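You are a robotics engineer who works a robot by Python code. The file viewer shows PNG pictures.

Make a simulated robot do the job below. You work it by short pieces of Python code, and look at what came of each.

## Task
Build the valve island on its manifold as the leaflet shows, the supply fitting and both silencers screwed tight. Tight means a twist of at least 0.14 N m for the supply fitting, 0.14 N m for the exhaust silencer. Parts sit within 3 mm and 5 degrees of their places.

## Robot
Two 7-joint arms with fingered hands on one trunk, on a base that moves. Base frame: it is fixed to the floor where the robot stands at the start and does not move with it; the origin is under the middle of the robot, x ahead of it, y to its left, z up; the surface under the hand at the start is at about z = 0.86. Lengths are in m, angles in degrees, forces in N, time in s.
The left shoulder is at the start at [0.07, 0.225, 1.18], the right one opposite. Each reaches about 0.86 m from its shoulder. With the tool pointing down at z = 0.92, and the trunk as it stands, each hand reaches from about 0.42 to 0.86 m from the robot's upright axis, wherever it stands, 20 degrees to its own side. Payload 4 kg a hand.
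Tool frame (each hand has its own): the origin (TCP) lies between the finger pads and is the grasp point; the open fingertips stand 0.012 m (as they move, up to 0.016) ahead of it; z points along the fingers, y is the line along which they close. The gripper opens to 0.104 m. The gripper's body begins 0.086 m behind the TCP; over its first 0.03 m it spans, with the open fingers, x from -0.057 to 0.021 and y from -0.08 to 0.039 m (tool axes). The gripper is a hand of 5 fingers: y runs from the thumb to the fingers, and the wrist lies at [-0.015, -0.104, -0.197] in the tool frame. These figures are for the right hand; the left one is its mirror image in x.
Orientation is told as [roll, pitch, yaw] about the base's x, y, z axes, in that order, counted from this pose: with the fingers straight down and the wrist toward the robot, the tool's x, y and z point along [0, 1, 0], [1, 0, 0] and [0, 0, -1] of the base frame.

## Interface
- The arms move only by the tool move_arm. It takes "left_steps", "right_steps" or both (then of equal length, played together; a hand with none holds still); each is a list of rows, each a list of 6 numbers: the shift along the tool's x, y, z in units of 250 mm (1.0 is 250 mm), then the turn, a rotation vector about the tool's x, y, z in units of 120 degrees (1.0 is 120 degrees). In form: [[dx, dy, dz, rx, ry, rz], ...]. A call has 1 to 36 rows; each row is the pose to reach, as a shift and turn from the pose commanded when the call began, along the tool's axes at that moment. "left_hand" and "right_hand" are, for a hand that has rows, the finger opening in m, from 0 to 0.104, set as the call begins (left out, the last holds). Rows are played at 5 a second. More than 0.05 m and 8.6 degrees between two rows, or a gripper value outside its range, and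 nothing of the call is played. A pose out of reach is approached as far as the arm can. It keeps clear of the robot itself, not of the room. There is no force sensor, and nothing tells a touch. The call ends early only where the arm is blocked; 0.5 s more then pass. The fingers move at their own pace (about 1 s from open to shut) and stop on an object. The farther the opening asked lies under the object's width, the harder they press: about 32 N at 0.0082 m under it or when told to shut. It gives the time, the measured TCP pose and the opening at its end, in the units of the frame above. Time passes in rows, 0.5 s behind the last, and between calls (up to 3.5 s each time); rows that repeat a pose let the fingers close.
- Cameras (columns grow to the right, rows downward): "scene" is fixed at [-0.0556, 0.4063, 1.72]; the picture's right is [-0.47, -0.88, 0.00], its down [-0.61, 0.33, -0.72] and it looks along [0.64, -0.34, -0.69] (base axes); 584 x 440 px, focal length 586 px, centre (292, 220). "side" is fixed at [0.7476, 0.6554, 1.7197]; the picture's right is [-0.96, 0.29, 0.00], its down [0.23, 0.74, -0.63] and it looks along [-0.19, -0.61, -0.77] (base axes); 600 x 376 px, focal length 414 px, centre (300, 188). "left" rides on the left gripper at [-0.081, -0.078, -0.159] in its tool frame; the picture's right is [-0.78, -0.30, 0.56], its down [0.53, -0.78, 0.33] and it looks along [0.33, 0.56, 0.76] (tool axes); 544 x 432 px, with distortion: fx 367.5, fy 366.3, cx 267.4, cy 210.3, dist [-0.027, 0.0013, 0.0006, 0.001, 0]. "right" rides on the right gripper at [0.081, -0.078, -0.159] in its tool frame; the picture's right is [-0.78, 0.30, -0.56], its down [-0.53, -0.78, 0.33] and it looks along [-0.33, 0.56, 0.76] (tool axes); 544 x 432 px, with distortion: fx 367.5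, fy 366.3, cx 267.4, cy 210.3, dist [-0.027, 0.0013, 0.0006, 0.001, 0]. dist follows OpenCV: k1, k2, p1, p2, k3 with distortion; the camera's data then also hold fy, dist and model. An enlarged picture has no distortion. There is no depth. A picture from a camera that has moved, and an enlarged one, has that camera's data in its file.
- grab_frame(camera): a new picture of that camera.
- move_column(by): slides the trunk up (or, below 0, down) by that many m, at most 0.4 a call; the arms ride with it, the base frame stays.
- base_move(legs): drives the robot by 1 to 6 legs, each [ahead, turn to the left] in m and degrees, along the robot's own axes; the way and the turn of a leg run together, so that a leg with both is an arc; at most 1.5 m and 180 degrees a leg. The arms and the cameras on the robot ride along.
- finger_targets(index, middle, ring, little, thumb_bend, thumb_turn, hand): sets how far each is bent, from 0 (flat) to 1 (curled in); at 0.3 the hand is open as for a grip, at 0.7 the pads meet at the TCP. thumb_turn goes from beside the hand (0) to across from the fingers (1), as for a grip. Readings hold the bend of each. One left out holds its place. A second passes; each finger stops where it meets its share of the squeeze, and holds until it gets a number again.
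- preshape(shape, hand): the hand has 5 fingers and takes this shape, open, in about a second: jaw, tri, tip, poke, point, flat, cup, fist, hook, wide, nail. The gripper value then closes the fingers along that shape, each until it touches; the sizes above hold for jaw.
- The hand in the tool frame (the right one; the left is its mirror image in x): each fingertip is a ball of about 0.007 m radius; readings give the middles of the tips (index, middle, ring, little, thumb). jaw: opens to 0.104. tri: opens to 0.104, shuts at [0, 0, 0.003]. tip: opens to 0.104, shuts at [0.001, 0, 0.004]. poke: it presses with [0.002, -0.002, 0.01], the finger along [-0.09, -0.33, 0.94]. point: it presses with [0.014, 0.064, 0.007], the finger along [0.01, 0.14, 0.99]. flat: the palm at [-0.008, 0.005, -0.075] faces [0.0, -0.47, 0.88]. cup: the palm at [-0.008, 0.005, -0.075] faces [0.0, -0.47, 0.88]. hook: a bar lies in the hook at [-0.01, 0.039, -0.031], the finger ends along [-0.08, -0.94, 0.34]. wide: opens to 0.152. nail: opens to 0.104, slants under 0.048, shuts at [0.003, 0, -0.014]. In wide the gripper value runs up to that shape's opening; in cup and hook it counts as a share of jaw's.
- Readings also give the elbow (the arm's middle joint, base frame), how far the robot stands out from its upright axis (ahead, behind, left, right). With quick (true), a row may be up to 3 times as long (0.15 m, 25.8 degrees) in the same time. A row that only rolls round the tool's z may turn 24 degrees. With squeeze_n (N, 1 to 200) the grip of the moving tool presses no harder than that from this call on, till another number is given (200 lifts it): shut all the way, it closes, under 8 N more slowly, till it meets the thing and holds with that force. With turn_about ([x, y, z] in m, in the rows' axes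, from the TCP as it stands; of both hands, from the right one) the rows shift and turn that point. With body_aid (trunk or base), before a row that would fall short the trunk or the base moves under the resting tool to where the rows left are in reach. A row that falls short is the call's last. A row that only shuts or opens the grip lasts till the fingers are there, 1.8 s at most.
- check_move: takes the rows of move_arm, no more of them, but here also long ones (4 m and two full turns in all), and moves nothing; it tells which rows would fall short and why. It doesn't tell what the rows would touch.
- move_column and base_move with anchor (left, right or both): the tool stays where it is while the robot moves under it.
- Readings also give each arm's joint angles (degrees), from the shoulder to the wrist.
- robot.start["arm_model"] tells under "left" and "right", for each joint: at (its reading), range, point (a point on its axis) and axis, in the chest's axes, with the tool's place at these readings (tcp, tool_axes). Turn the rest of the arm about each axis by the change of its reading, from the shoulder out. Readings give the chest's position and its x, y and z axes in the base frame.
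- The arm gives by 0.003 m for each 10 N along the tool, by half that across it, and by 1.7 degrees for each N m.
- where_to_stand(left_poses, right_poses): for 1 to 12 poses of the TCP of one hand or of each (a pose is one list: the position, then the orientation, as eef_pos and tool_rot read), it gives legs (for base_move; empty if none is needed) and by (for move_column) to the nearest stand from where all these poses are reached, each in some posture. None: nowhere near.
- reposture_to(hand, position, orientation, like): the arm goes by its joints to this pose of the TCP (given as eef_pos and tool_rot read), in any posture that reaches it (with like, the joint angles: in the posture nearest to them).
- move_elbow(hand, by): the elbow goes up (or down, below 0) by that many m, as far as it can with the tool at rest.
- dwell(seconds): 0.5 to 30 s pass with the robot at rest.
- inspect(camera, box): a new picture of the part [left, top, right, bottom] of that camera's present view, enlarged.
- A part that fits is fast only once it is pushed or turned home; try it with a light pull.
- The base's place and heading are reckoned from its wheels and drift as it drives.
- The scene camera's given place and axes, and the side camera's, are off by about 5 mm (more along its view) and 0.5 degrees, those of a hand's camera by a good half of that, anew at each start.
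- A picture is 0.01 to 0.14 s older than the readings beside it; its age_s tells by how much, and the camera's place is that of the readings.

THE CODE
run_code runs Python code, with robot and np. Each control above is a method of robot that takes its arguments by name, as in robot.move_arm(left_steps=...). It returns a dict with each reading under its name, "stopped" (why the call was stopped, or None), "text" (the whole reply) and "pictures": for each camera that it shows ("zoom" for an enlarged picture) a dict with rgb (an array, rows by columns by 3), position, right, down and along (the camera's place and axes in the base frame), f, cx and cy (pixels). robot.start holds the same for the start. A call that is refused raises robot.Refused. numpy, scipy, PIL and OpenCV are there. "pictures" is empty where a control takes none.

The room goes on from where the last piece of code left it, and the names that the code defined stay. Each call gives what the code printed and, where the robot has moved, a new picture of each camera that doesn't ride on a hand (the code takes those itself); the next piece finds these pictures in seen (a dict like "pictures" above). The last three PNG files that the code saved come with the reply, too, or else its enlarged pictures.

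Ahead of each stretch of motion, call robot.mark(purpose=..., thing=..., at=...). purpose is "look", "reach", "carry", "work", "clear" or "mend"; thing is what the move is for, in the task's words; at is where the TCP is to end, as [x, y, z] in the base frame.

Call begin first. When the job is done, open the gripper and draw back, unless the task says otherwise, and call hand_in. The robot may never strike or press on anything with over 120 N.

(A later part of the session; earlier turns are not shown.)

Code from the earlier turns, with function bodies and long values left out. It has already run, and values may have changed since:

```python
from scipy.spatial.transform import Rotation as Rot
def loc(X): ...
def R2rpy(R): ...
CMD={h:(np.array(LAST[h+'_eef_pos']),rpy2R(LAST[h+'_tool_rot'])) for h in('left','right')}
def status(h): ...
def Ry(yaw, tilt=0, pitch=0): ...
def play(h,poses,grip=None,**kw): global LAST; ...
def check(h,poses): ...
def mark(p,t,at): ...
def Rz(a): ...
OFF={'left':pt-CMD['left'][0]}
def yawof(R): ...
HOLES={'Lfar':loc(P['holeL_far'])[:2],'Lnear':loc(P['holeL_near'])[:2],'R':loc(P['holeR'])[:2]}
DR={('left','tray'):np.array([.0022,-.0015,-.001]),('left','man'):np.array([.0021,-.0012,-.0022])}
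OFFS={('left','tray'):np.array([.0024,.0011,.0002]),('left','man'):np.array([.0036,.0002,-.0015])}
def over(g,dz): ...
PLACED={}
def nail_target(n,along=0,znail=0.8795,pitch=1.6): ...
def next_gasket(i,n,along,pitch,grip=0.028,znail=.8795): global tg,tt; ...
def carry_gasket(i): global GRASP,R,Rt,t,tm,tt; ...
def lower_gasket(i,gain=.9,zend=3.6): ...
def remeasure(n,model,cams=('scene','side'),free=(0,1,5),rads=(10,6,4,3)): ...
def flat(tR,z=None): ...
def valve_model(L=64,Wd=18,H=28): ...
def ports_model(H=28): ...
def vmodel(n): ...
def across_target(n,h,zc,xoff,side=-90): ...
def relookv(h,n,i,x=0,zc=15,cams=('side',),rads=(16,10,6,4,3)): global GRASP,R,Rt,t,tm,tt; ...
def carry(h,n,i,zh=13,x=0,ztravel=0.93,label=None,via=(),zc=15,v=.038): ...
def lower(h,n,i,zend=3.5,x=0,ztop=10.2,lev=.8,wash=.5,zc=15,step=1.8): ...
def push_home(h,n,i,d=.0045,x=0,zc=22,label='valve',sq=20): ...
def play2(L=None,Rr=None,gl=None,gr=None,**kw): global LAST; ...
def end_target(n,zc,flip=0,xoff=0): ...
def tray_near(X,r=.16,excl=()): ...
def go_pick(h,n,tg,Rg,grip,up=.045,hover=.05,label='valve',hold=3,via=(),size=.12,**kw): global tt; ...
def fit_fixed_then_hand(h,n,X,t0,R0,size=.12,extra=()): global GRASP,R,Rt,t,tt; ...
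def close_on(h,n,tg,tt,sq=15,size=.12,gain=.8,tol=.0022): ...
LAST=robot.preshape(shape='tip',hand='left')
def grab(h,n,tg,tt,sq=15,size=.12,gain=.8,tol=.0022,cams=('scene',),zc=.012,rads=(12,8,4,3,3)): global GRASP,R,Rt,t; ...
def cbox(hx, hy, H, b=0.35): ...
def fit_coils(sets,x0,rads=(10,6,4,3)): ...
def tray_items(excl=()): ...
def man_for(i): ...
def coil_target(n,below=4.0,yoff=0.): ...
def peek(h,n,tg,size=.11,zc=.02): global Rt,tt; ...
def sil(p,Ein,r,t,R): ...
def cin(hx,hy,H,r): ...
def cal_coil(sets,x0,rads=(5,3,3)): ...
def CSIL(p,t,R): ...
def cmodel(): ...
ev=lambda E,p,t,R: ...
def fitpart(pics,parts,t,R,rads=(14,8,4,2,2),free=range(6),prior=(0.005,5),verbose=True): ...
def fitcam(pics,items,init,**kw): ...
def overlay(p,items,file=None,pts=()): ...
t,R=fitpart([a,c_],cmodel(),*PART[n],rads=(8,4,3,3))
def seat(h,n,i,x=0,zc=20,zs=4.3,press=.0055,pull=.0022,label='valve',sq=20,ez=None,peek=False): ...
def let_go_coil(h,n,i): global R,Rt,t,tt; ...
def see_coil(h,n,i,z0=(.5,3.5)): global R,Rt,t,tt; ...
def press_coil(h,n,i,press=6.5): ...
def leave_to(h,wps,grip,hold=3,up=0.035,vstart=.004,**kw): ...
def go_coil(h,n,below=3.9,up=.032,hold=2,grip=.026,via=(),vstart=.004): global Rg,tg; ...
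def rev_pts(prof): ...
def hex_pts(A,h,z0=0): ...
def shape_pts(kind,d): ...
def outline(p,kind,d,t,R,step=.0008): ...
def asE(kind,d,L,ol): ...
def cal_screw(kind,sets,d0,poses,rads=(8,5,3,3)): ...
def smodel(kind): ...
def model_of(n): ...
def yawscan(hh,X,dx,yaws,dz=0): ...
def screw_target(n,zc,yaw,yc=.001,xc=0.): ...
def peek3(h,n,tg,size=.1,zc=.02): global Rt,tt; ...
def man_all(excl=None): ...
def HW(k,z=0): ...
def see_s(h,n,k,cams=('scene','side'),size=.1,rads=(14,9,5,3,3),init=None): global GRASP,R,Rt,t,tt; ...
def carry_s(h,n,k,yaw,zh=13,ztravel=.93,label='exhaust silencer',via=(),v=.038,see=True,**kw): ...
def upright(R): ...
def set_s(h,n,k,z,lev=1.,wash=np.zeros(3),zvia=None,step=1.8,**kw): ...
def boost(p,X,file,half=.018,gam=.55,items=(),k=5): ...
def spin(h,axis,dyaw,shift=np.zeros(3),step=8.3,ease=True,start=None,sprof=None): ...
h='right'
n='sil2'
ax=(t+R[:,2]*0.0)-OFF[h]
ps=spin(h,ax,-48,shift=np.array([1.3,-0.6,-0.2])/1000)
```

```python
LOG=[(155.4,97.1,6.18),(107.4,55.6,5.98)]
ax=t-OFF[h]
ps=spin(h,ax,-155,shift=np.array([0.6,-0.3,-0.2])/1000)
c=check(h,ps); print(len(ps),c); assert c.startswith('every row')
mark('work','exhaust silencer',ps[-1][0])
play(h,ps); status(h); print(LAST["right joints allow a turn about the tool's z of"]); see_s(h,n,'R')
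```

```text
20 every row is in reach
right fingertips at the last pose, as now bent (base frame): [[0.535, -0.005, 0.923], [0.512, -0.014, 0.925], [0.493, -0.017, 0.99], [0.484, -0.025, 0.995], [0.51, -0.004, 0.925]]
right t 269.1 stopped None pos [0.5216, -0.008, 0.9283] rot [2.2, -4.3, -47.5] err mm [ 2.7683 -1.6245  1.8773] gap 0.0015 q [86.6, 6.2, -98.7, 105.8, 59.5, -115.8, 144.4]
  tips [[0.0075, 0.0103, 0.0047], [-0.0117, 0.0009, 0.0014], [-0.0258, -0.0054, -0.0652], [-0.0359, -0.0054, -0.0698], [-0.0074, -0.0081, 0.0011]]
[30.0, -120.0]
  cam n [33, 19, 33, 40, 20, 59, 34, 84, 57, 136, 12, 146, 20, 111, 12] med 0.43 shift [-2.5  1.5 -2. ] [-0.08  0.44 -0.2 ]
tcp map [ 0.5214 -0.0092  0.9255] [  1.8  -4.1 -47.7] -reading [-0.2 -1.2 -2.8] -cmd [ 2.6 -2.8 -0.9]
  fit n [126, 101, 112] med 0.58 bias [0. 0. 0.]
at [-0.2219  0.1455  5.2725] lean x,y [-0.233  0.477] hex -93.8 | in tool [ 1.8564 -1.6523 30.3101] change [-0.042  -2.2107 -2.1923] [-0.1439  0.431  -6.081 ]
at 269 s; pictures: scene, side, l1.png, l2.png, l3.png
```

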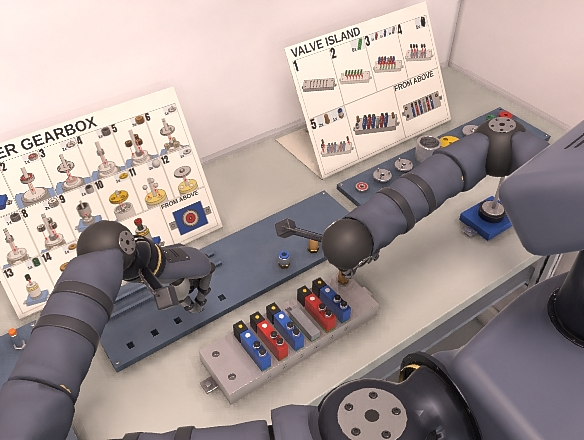

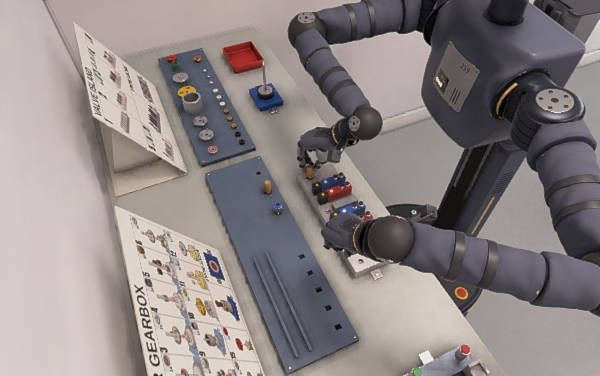

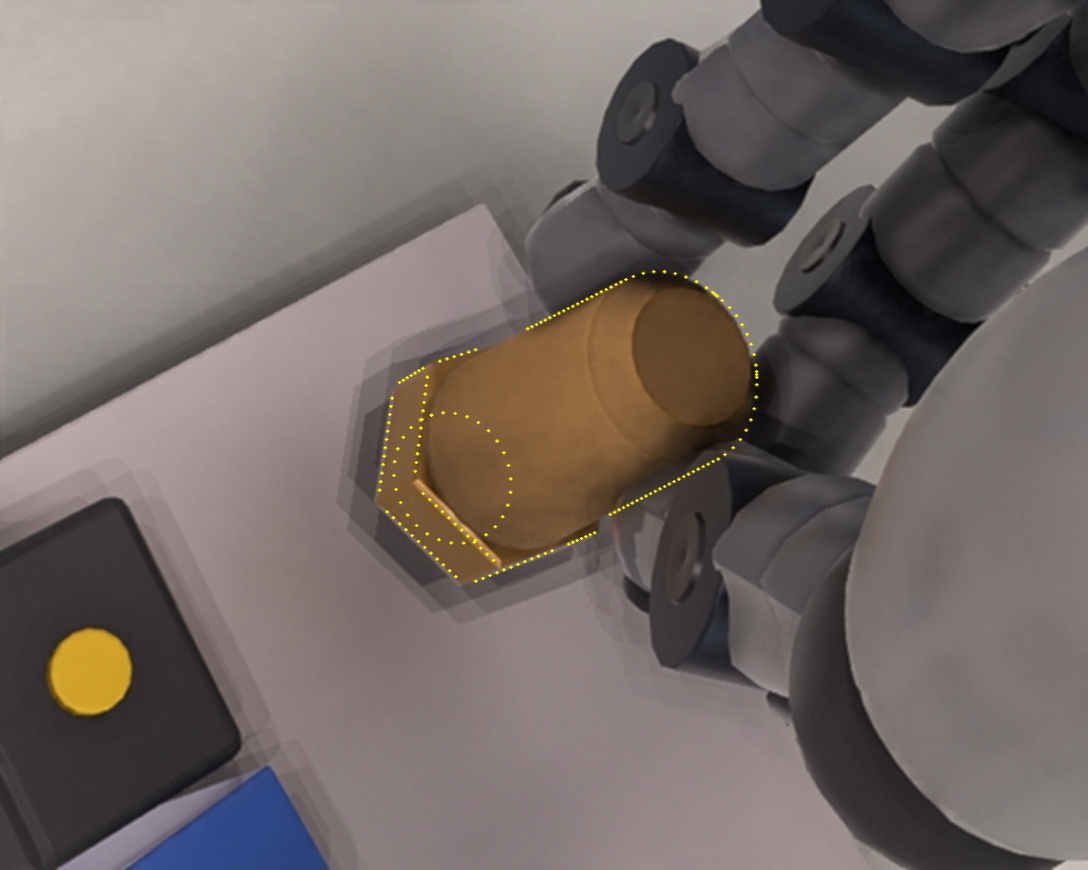

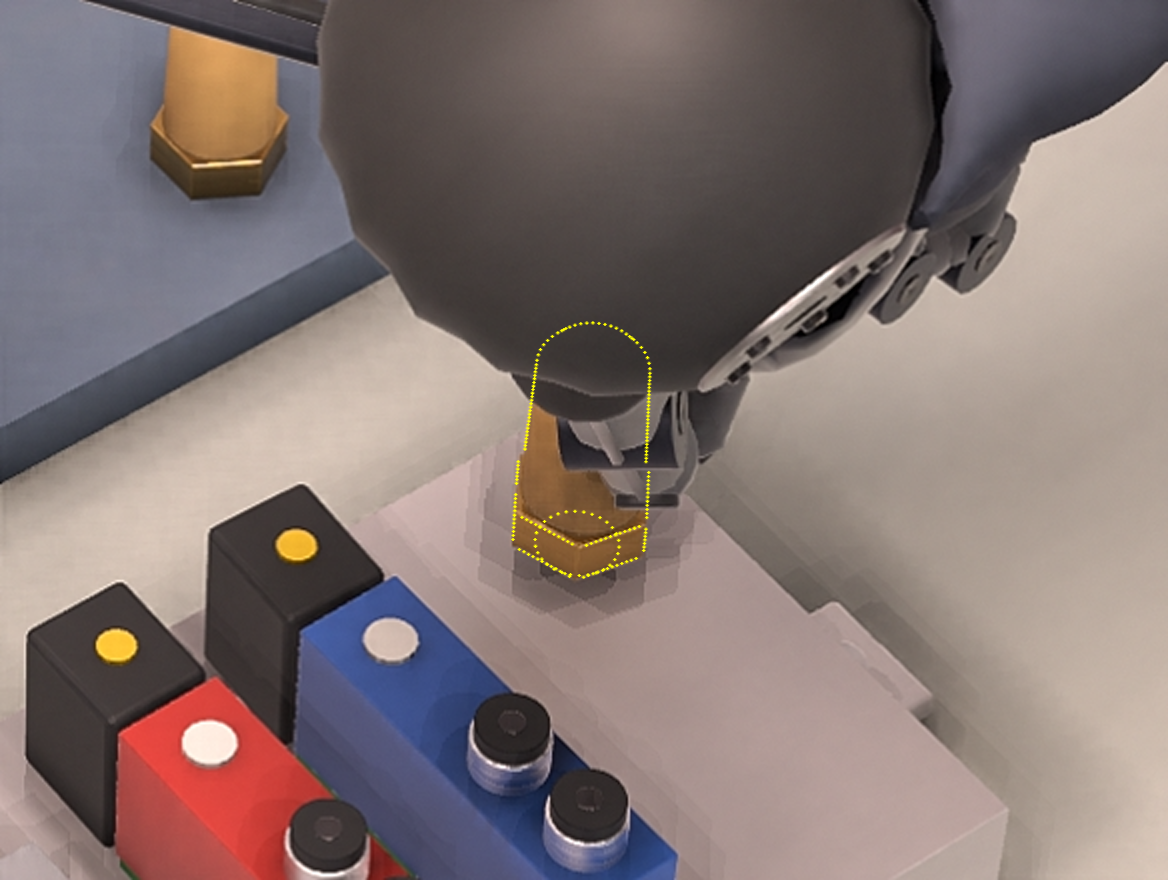

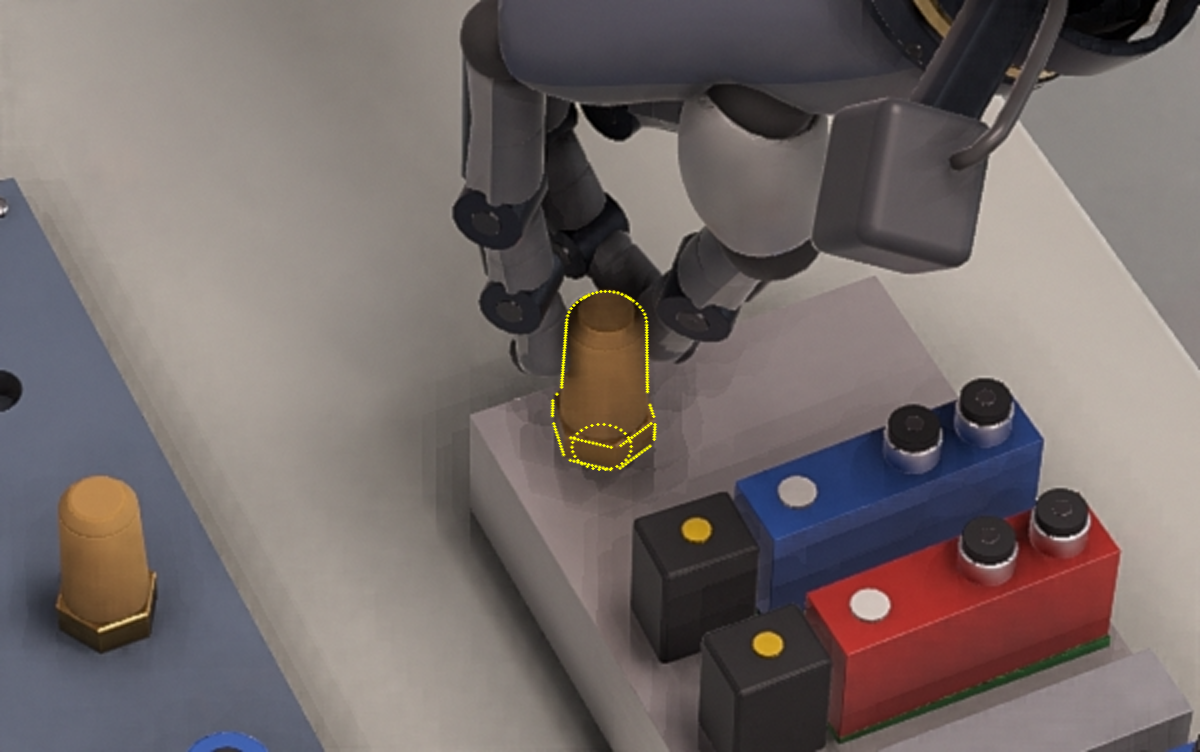

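```python
LOG.append((-47.6,-93.8,5.27))
print({k:(np.round(loc(v[0]),1)) for k,v in PLACED.items()}); print(HOLES)
```

```text
{'G6': array([   0.4, -165.4,    3.9]), 'G5': array([  -0.7, -132. ,    4. ]), 'G4': array([ -0.1, -98.5,   3.9]), 'G3': array([  0.3, -66.2,   3.9]), 'G1': array([ 0.3, -0.2,  3.9]), 'G2': array([  0.3, -33.4,   3.9]), 'V4': array([ -0.1, -98.5,   4.6]), 'V1': array([-0.2,  0.2,  4.4]), 'V5': array([  -0.1, -131.9,    3.8]), 'V6': array([  -0.2, -164.9,    3.7]), 'V3': array([ -0.3, -65.8,   4.2]), 'V2': array([  0. , -32.7,   3.8]), 'C6': array([  45. , -165.1,    0.4]), 'C5': array([  45. , -131.8,    0.6]), 'C3': array([ 44.8, -66.1,   0.3]), 'C2': array([ 44.9, -32.8,   0.7]), 'C1': array([44.8,  0.1,  0.3])}
{'Lfar': array([41.1335, 52.3628]), 'Lnear': array([-10.9945,  52.3825]), 'R': array([  41.3619, -217.7155])}
at 269 s; pictures: none, as the robot has not moved
```

```python
def yaws(y0,y1,vmax,acc=6.,v0=None):
    """eased yaw steps from y0 to y1"""
    D=abs(y1-y0); n=2
    while True:
        w=np.minimum(vmax,np.minimum((v0 or acc)+acc*np.arange(n),acc*.8+acc*np.arange(n)[::-1]))
        if w.sum()>=D: break
        n+=1
    return y0+(y1-y0)*np.cumsum(w)/w.sum()
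AXO={'right':np.array([2.7,-2.3,-0.8])/1000}
def on_axis(h,k,zt): return HW(k,zt+3.5)-AXO[h]
pc=on_axis(h,'R',30.5); p0,Rc=CMD[h]; y0=R2rpy(Rc)[2]; print(pc,p0,y0)
ps=[(p0,Rc),(pc,Ry(y0+5))]+[(pc,Ry(y)) for y in yaws(y0+5,155,20,v0=11)]
print(len(ps),check(h,ps))
mark('reach','exhaust silencer',pc)
play(h,ps,0.032); status(h); see_s(h,n,'R',init=(t,R))
```

```text
[ 0.5214 -0.0055  0.9248] [ 0.5188 -0.0064  0.9264] -47.60228680256986
14 right hand would fall short: row 12, 13, 14 (row 12: the arm would meet the robot's body; short by 0.001 m and 119.0 degrees; another posture of the arm reaches the last pose; with body_aid the robot looks for a place from which the rows are in reach)
right fingertips at the last pose, as now bent (base frame): [[0.508, -0.007, 0.92], [0.526, 0.006, 0.924], [0.537, 0.016, 0.99], [0.542, 0.027, 0.995], [0.533, -0.001, 0.924]]
right t 273.4 stopped None pos [0.5228, -0.0041, 0.9259] rot [0.0, -0.2, 155.0] err mm [1.4454 1.3891 1.1   ] gap 0.0345 q [84.3, 15.3, -92.0, 74.7, 122.6, -89.3, -97.2]
  tips [[0.0079, 0.0223, 0.0036], [-0.0097, 0.0233, 0.0028], [-0.0245, -0.0073, -0.0555], [-0.0363, -0.0078, -0.0617], [0.0008, -0.0237, 0.0027]]
  cam n [30, 12, 23, 115, 20, 72, 37, 15, 27, 33, 40, 43, 51] med 0.28 shift [ 0.7 -1.3 -0.1] [ 0.18 -0.11  0.15]
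tcp map [ 0.525  -0.0076  0.9245] [ -0.2  -0.2 155.2] -reading [ 2.2 -3.5 -1.4] -cmd [ 3.7 -2.1 -0.3]
  fit n [172, 72, 106] med 0.38 bias [0. 0. 0.]
at [-0.3725 -0.2397  5.4231] lean x,y [0.0967 0.682 ] hex -95.3 | in tool [ 1.0741  0.9239 29.0403] change [-0.7823  2.5762 -1.2699] [   0.5443    6.2312 -155.6828]
at 273 s; pictures: scene, side, l1.png, l2.png, l3.png
```

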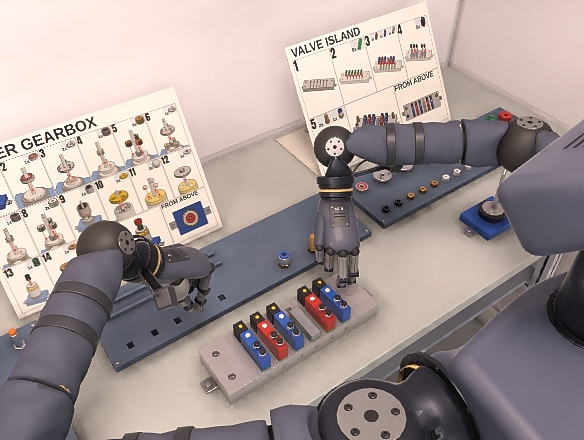

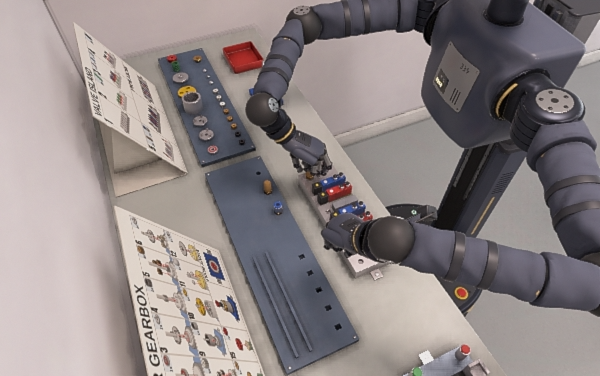

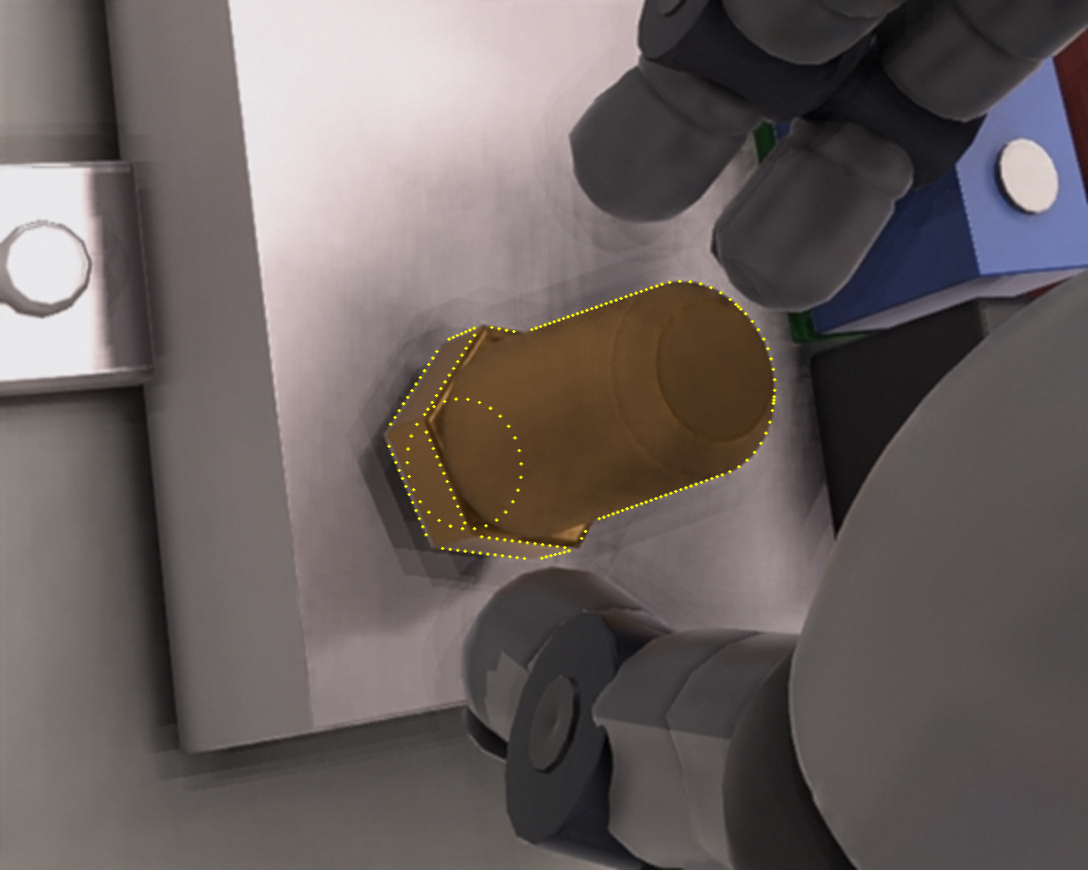

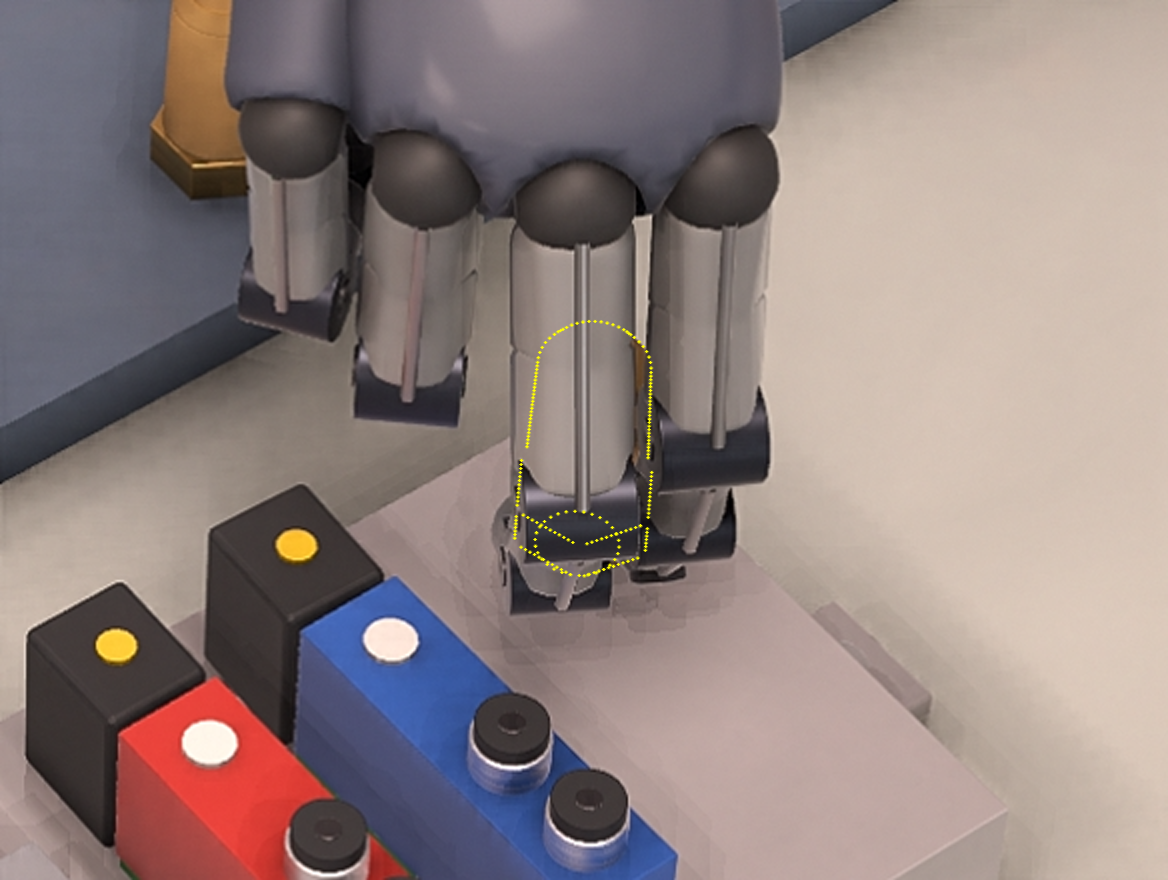

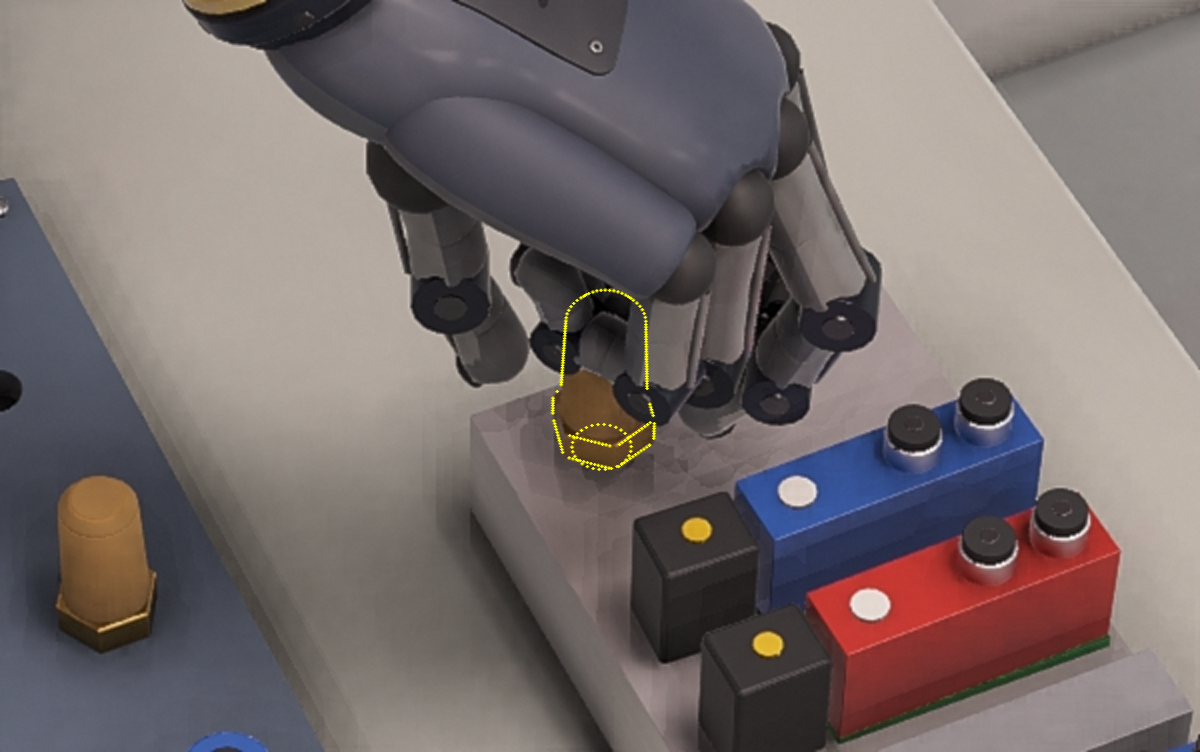

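```python
def rows(h,poses):
    p0,R0=CMD[h]; out=[]; prev=np.zeros(3)
    for p,R_ in poses:
        rv=Rot.from_matrix(R0.T@R_).as_rotvec(); a=np.linalg.norm(rv)
        if a>1e-6:
            alt=rv*(1-2*np.pi/a)
            if np.linalg.norm(alt-prev)<np.linalg.norm(rv-prev): rv=alt
        prev=rv; out.append([float(x) for x in np.concatenate([R0.T@(p-p0)/.25,np.degrees(rv)/120])])
    return out
def stroke(h,y1,sq,dp=np.zeros(3),vmax=15,label='exhaust silencer',close=True):
    p0,Rc=CMD[h]; y0=YAW[h]; ys=yaws(y0,y1,vmax,acc=5)
    ps=([(p0,Rc)] if close else [])+[(p0+dp*(y-y0)/(y1-y0),Ry(y)) for y in ys]
    c=check(h,ps); assert c.startswith('every row'),c
    mark('work',label,ps[-1][0]); play(h,ps,0.0,squeeze_n=sq); YAW[h]=y1; status(h)
YAW={'right':155.}
hex0=yawof(R)
try:
    stroke(h,-50,12,dp=np.array([0,0,-.0009]))
except robot.Refused as e:
    print('refused',e); stroke(h,-50,12)
see_s(h,n,'R',init=(t-[0,0,.0009],Rz(-200)@R))
```

```text
right t 278.0 stopped None pos [0.5207, -0.0068, 0.9239] rot [-0.1, -0.1, -49.9] err mm [-0.6546 -1.3109  0.    ] gap 0.0095 q [95.3, 4.9, -105.7, 102.9, 71.8, -105.5, 147.0]
  tips [[0.0093, 0.0109, 0.004], [-0.009, 0.009, 0.0028], [-0.0249, -0.0041, -0.066], [-0.0374, -0.0059, -0.0702], [-0.0006, -0.0146, 0.0022]]
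  cam n [17, 20, 47, 20, 9, 53, 32, 81, 10, 80, 157, 20, 115, 20, 117, 20] med 0.44 shift [-0.4  2.   1. ] [-0.09  0.05 -0.02]
tcp map [ 0.5221 -0.0074  0.9235] [ -0.2  -0.1 -49.9] -reading [ 1.4 -0.6 -0.4] -cmd [ 0.7 -1.9 -0.4]
  fit n [133, 125, 106] med 0.35 bias [0. 0. 0.]
at [-0.2797  0.273   4.5644] lean x,y [-0.1749 -0.197 ] hex 74.4 | in tool [ 1.2871  1.0799 28.9588] change [ 0.213   0.156  -0.0815] [ -0.4133  -0.3012 -14.7741]
at 278 s; pictures: scene, side, l1.png, l2.png, l3.png
```

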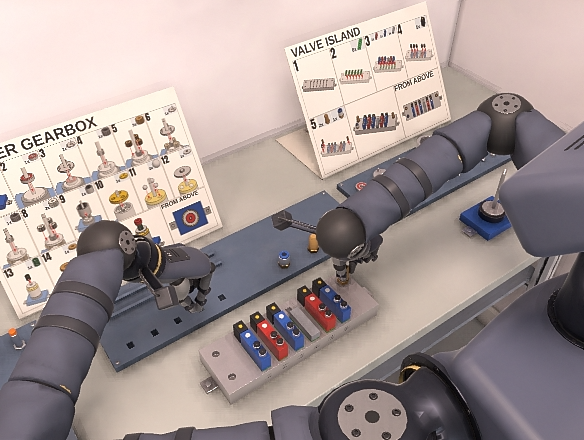

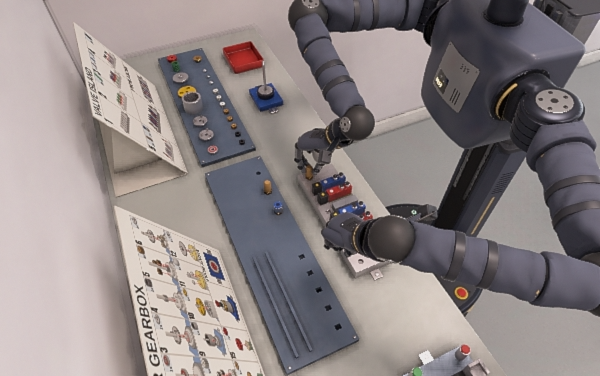

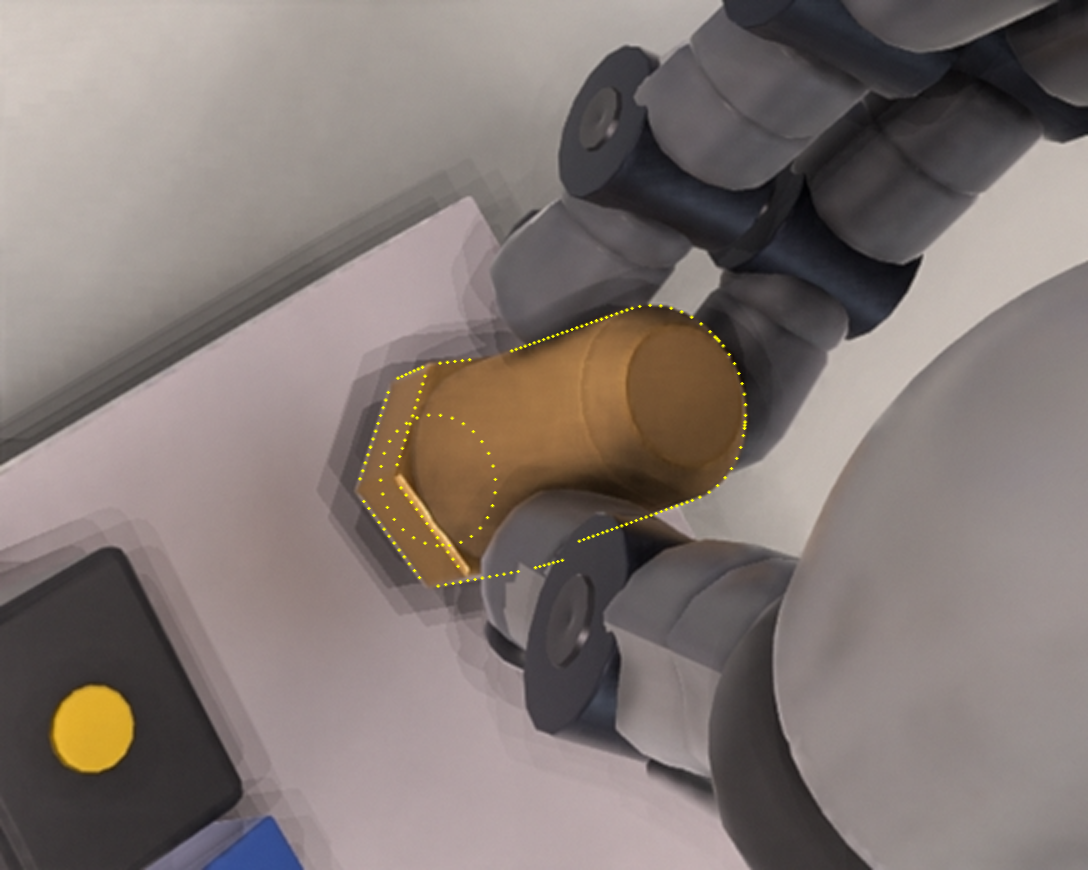

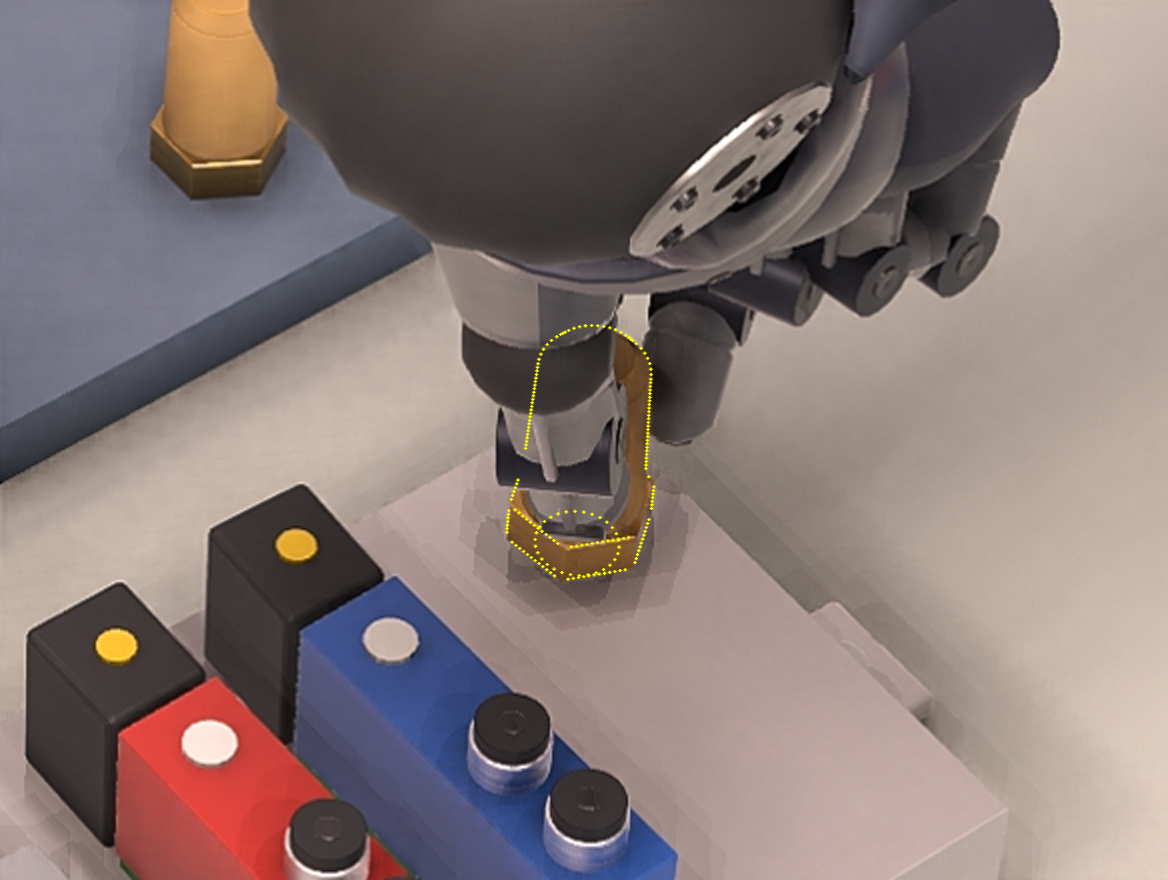

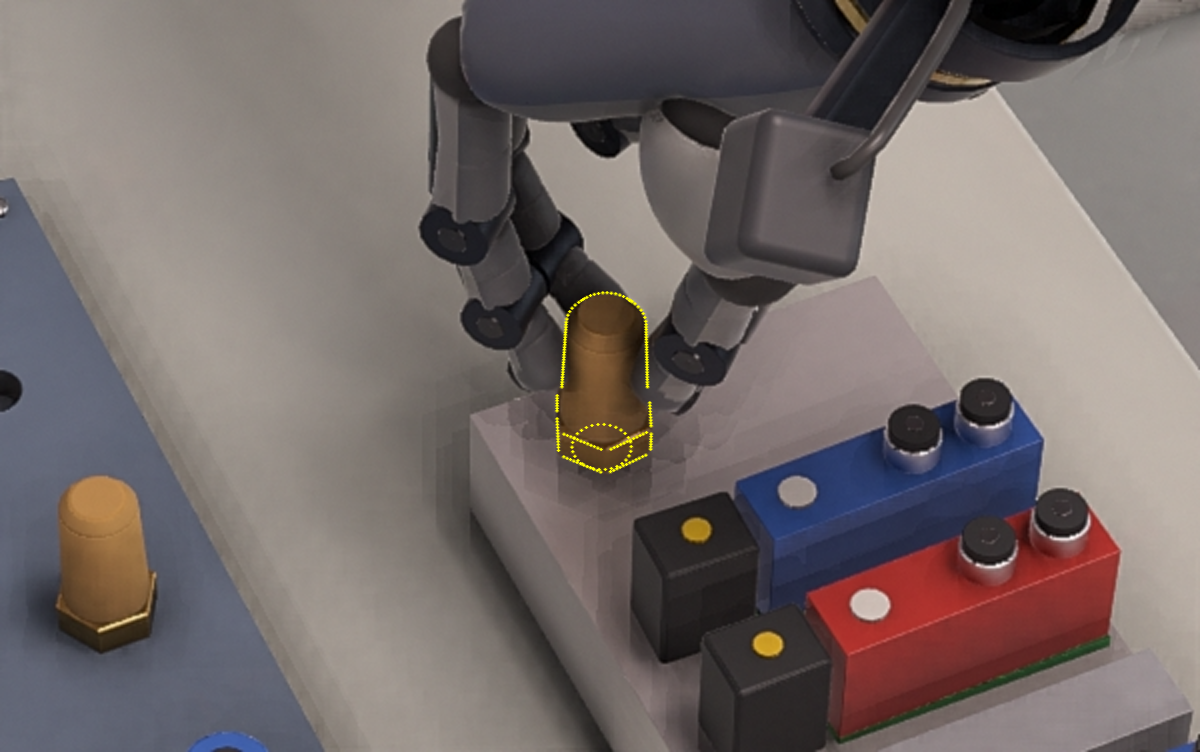

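```python
def back(h,k,y1,zt,op=0.032,vmax=20,label='exhaust silencer',dxy=np.zeros(3)):
    p0,Rc=CMD[h]; y0=YAW[h]; pc=on_axis(h,k,zt)+dxy; ys=yaws(y0,y1,vmax,acc=6,v0=7)
    ps=[(p0,Rc)]+[(p0+(pc-p0)*(y-y0)/(y1-y0),Ry(y)) for y in ys]
    c=check(h,ps); assert c.startswith('every row'),c
    mark('reach',label,pc); play(h,ps,op); YAW[h]=y1
def zpart(): return loc(t)[2]
def cycle(h,n,k,ya,yb,zc=25,sq=12,label='exhaust silencer',op=.032,**kw):
    z0=zpart(); hx=yawof(R); D=ya-yb
    back(h,k,ya,z0+zc,op=op,label=label); stroke(h,yb,sq,dp=np.array([0,0,-D/360*.0016]),label=label)
    see_s(h,n,k,init=(t-[0,0,(D-12)/360*.0016],Rz(-(D-12))@R),**kw)
    turned=(hx-yawof(R))%360; print('=== turned',round(turned,1),'of',D,'dz',round(zpart()-z0,2),'z',round(zpart(),2)); return turned
for i in range(2):
    tn=cycle(h,n,'R',155,-50,zc=26)
    if abs(tn-192)>14: break
```

```text
right t 287.0 stopped None pos [0.5234, -0.0067, 0.9248] rot [0.0, -0.3, -49.9] err mm [ 2.0454 -1.2109  0.8467] gap 0.0073 q [93.8, 5.1, -104.9, 102.7, 70.4, -106.5, 146.7]
  tips [[0.0097, 0.0091, 0.0051], [-0.0092, 0.0084, 0.0045], [-0.0247, -0.0039, -0.0643], [-0.0365, -0.0056, -0.0712], [0.0004, -0.0134, 0.002]]
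  cam n [9, 9, 18, 41, 19, 26, 60, 81, 123, 92, 8, 120] med 0.57 shift [-0.4  2.   0.7] [-0.07  0.03 -0.12]
tcp map [ 0.5247 -0.0068  0.9245] [ -0.1  -0.3 -50. ] -reading [ 1.3 -0.1 -0.3] -cmd [ 3.3 -1.3  0.5]
  fit n [78, 133, 92] med 0.48 bias [0. 0. 0.]
at [-0.2037  0.2046  3.5403] lean x,y [-0.0905 -0.0605] hex -113.9 | in tool [-1.1504 -0.0816 30.9325] change [-2.4375 -1.1615  1.9737] [  -0.9223    0.79   -171.74  ]
=== turned 188.4 of 205 dz -1.02 z 3.54
right t 296.5 stopped None pos [0.5215, -0.0063, 0.9251] rot [0.2, 0.0, -49.5] err mm [ 0.1454 -0.8109  2.1708] gap 0.011 q [92.0, 5.4, -104.3, 102.6, 68.5, -106.9, 146.3]
  tips [[0.0089, 0.011, 0.0038], [-0.0101, 0.0091, 0.003], [-0.0254, -0.0044, -0.0658], [-0.0375, -0.0046, -0.0698], [0.0008, -0.0129, 0.0016]]
  cam n [16, 8, 21, 48, 20, 10, 50, 33, 82, 10, 80, 128, 20, 112, 20, 114, 20] med 0.46 shift [ 0.   1.6 -0.7] [-0.12  0.08 -0.15]
tcp map [ 0.523  -0.0061  0.9236] [  0.1  -0.  -49.7] -reading [ 1.5  0.2 -1.5] -cmd [ 1.7 -0.6  0.7]
  fit n [117, 156, 105] med 0.36 bias [0. 0. 0.]
at [-0.2957  0.3034  2.7117] lean x,y [-0.1292 -0.2723] hex 46.6 | in tool [-0.433   1.5012 30.8838] change [ 0.7175  1.5828 -0.0487] [  -0.5423    0.7495 -160.1536]
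=== turned 199.5 of 205 dz -0.83 z 2.71
at 296 s; pictures: scene, side, l1.png, l2.png, l3.png
```

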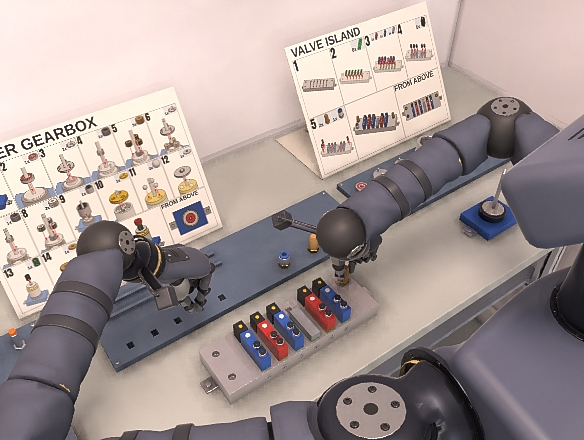

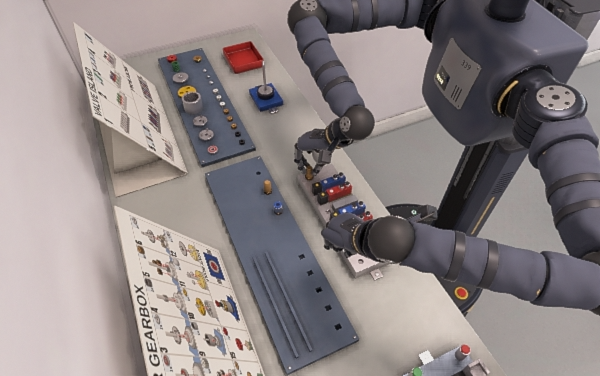

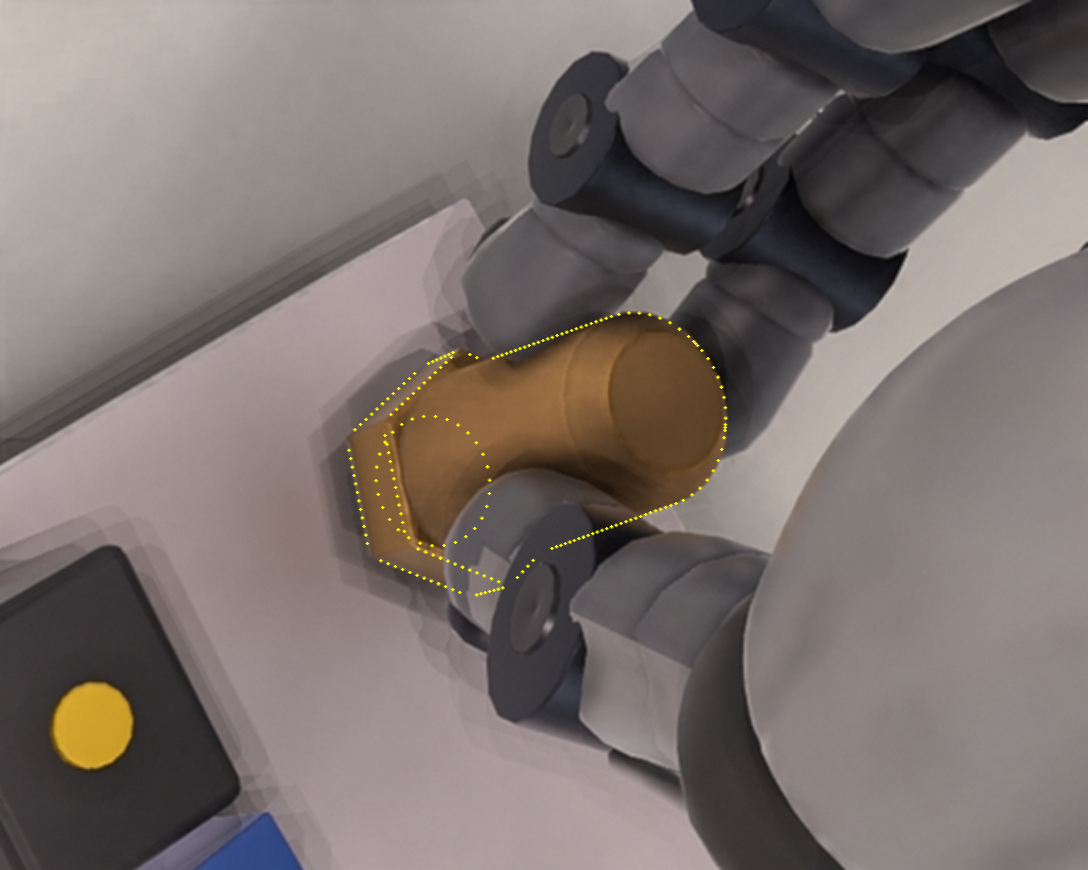

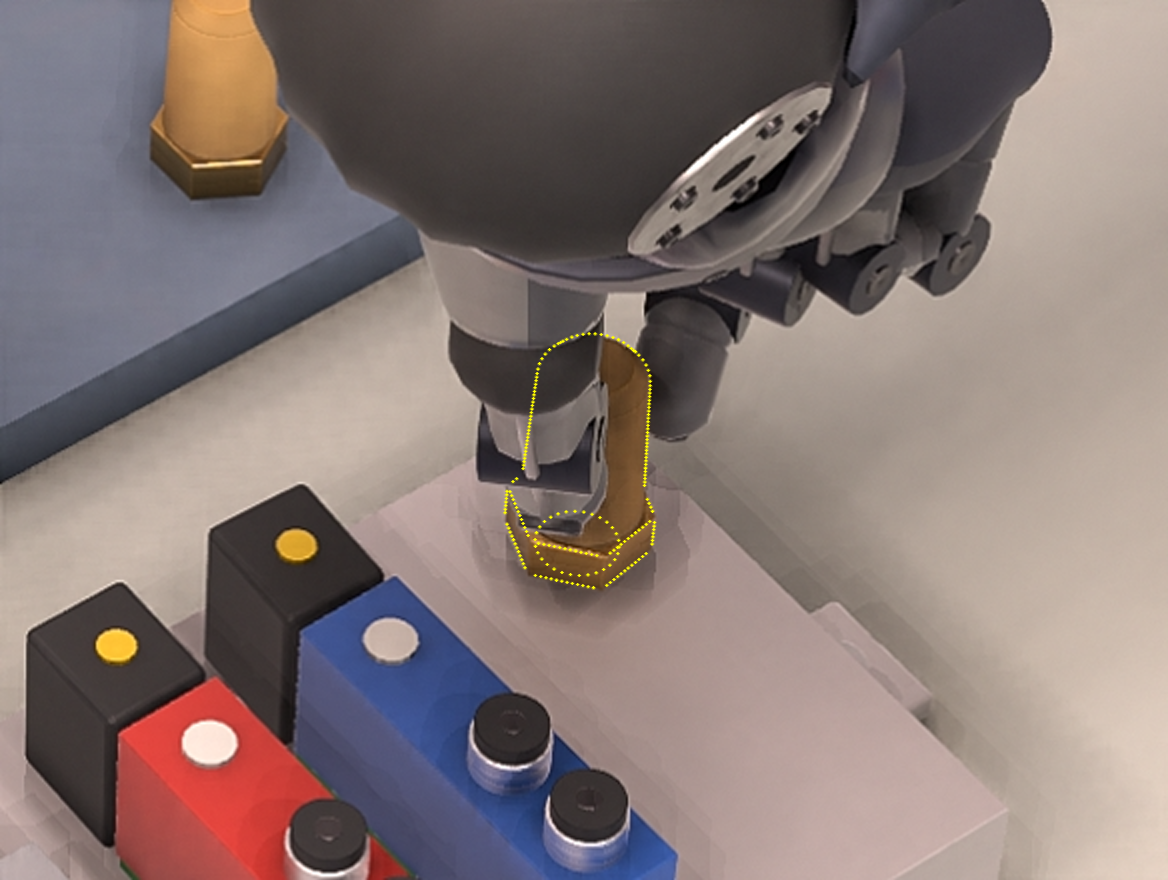

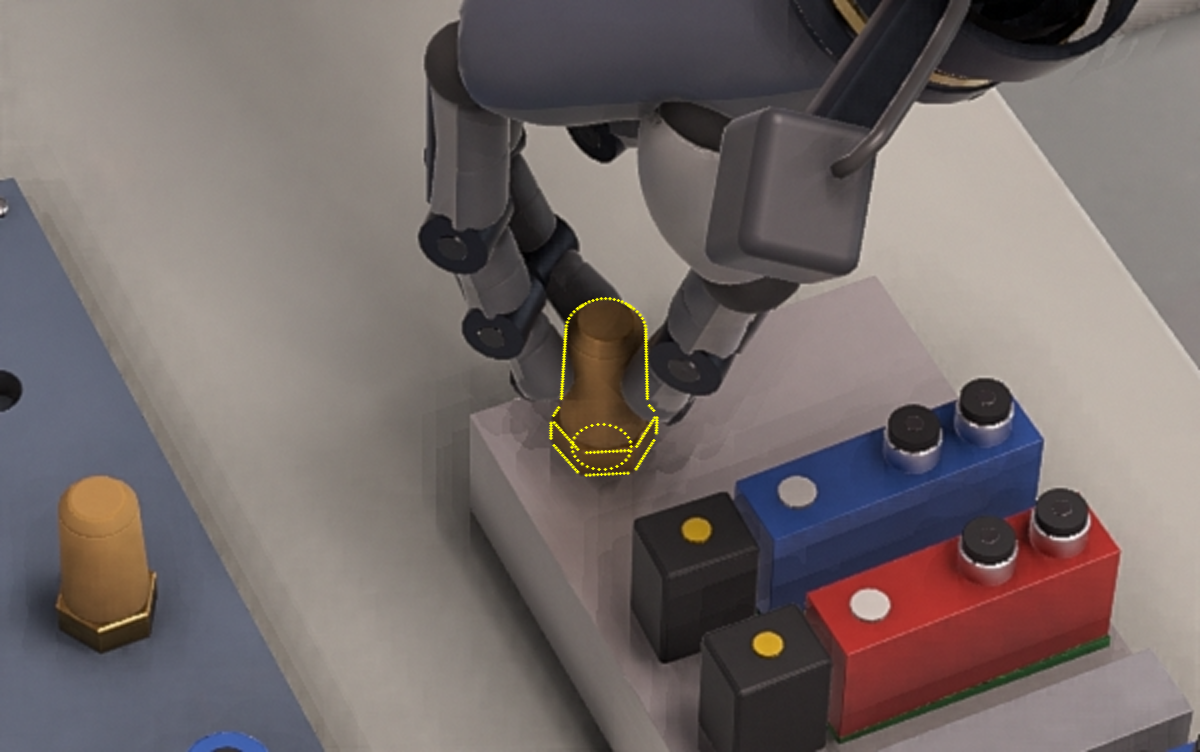

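```python
for i in range(2):
    tn=cycle(h,n,'R',155,-50,zc=26.5)
    if abs(tn-193)>14: break
print(LAST['left_eef_pos'],LAST['chest position'])
```

```text
right t 305.7 stopped None pos [0.5215, -0.007, 0.9225] rot [0.1, -0.1, -49.4] err mm [ 0.1454 -1.5109 -0.1006] gap 0.0097 q [92.0, 5.5, -104.2, 102.6, 68.6, -107.0, 145.9]
  tips [[0.0108, 0.01, 0.0047], [-0.0086, 0.0093, 0.0035], [-0.0251, -0.0041, -0.0661], [-0.0363, -0.0059, -0.0698], [-0.0007, -0.0142, 0.002]]
  cam n [9, 9, 27, 58, 20, 10, 39, 32, 81, 10, 81, 137, 20, 128, 20, 121, 20] med 0.47 shift [-0.4  0.7  1.5] [-0.06 -0.02  0.02]
tcp map [ 0.5226 -0.0072  0.9229] [  0.1  -0.2 -49.4] -reading [ 1.1 -0.2  0.4] -cmd [ 1.3 -1.8  0.3]
  fit n [101, 134, 110] med 0.42 bias [0. 0. 0.]
at [-0.1684  0.1803  1.6471] lean x,y [-0.2503 -0.2217] hex -144.2 | in tool [ 0.6536  1.0199 31.292 ] change [ 1.0865 -0.4814  0.4082] [  -0.6528    0.6009 -168.9495]
=== turned 190.8 of 205 dz -1.06 z 1.65
right t 314.7 stopped None pos [0.5257, -0.0033, 0.9225] rot [0.2, 0.0, -50.1] err mm [4.3454 2.1891 0.964 ] gap 0.0082 q [90.8, 5.2, -103.6, 101.4, 67.4, -107.5, 145.9]
  tips [[0.0074, 0.0046, 0.0013], [-0.0074, 0.0124, 0.0052], [-0.0248, -0.0051, -0.0648], [-0.0375, -0.0068, -0.0701], [0.0065, -0.008, 0.0007]]
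  cam n [14, 18, 36, 20, 46, 25, 57, 74, 137, 20, 100, 20, 104, 20] med 0.42 shift [0.9 0.6 1.3] [-0.04  0.09 -0.04]
tcp map [ 0.528  -0.0034  0.9232] [  0.1   0.  -50.1] -reading [ 2.3 -0.1  0.7] -cmd [6.6 2.1 1.7]
  fit n [63, 130, 94] med 0.74 bias [0. 0. 0.]
at [-0.0413  0.6834  0.9821] lean x,y [-0.7644 -1.1641] hex 18.9 | in tool [-5.5506  0.2522 32.2321] change [-6.2042 -0.7676  0.9401] [  -1.9487    1.2528 -163.8258]
=== turned 196.9 of 205 dz -0.67 z 0.98
[0.5315, 0.2705, 0.9734] [0.0622, -0.0001, 1.195]
at 315 s; pictures: scene, side, l1.png, l2.png, l3.png
```

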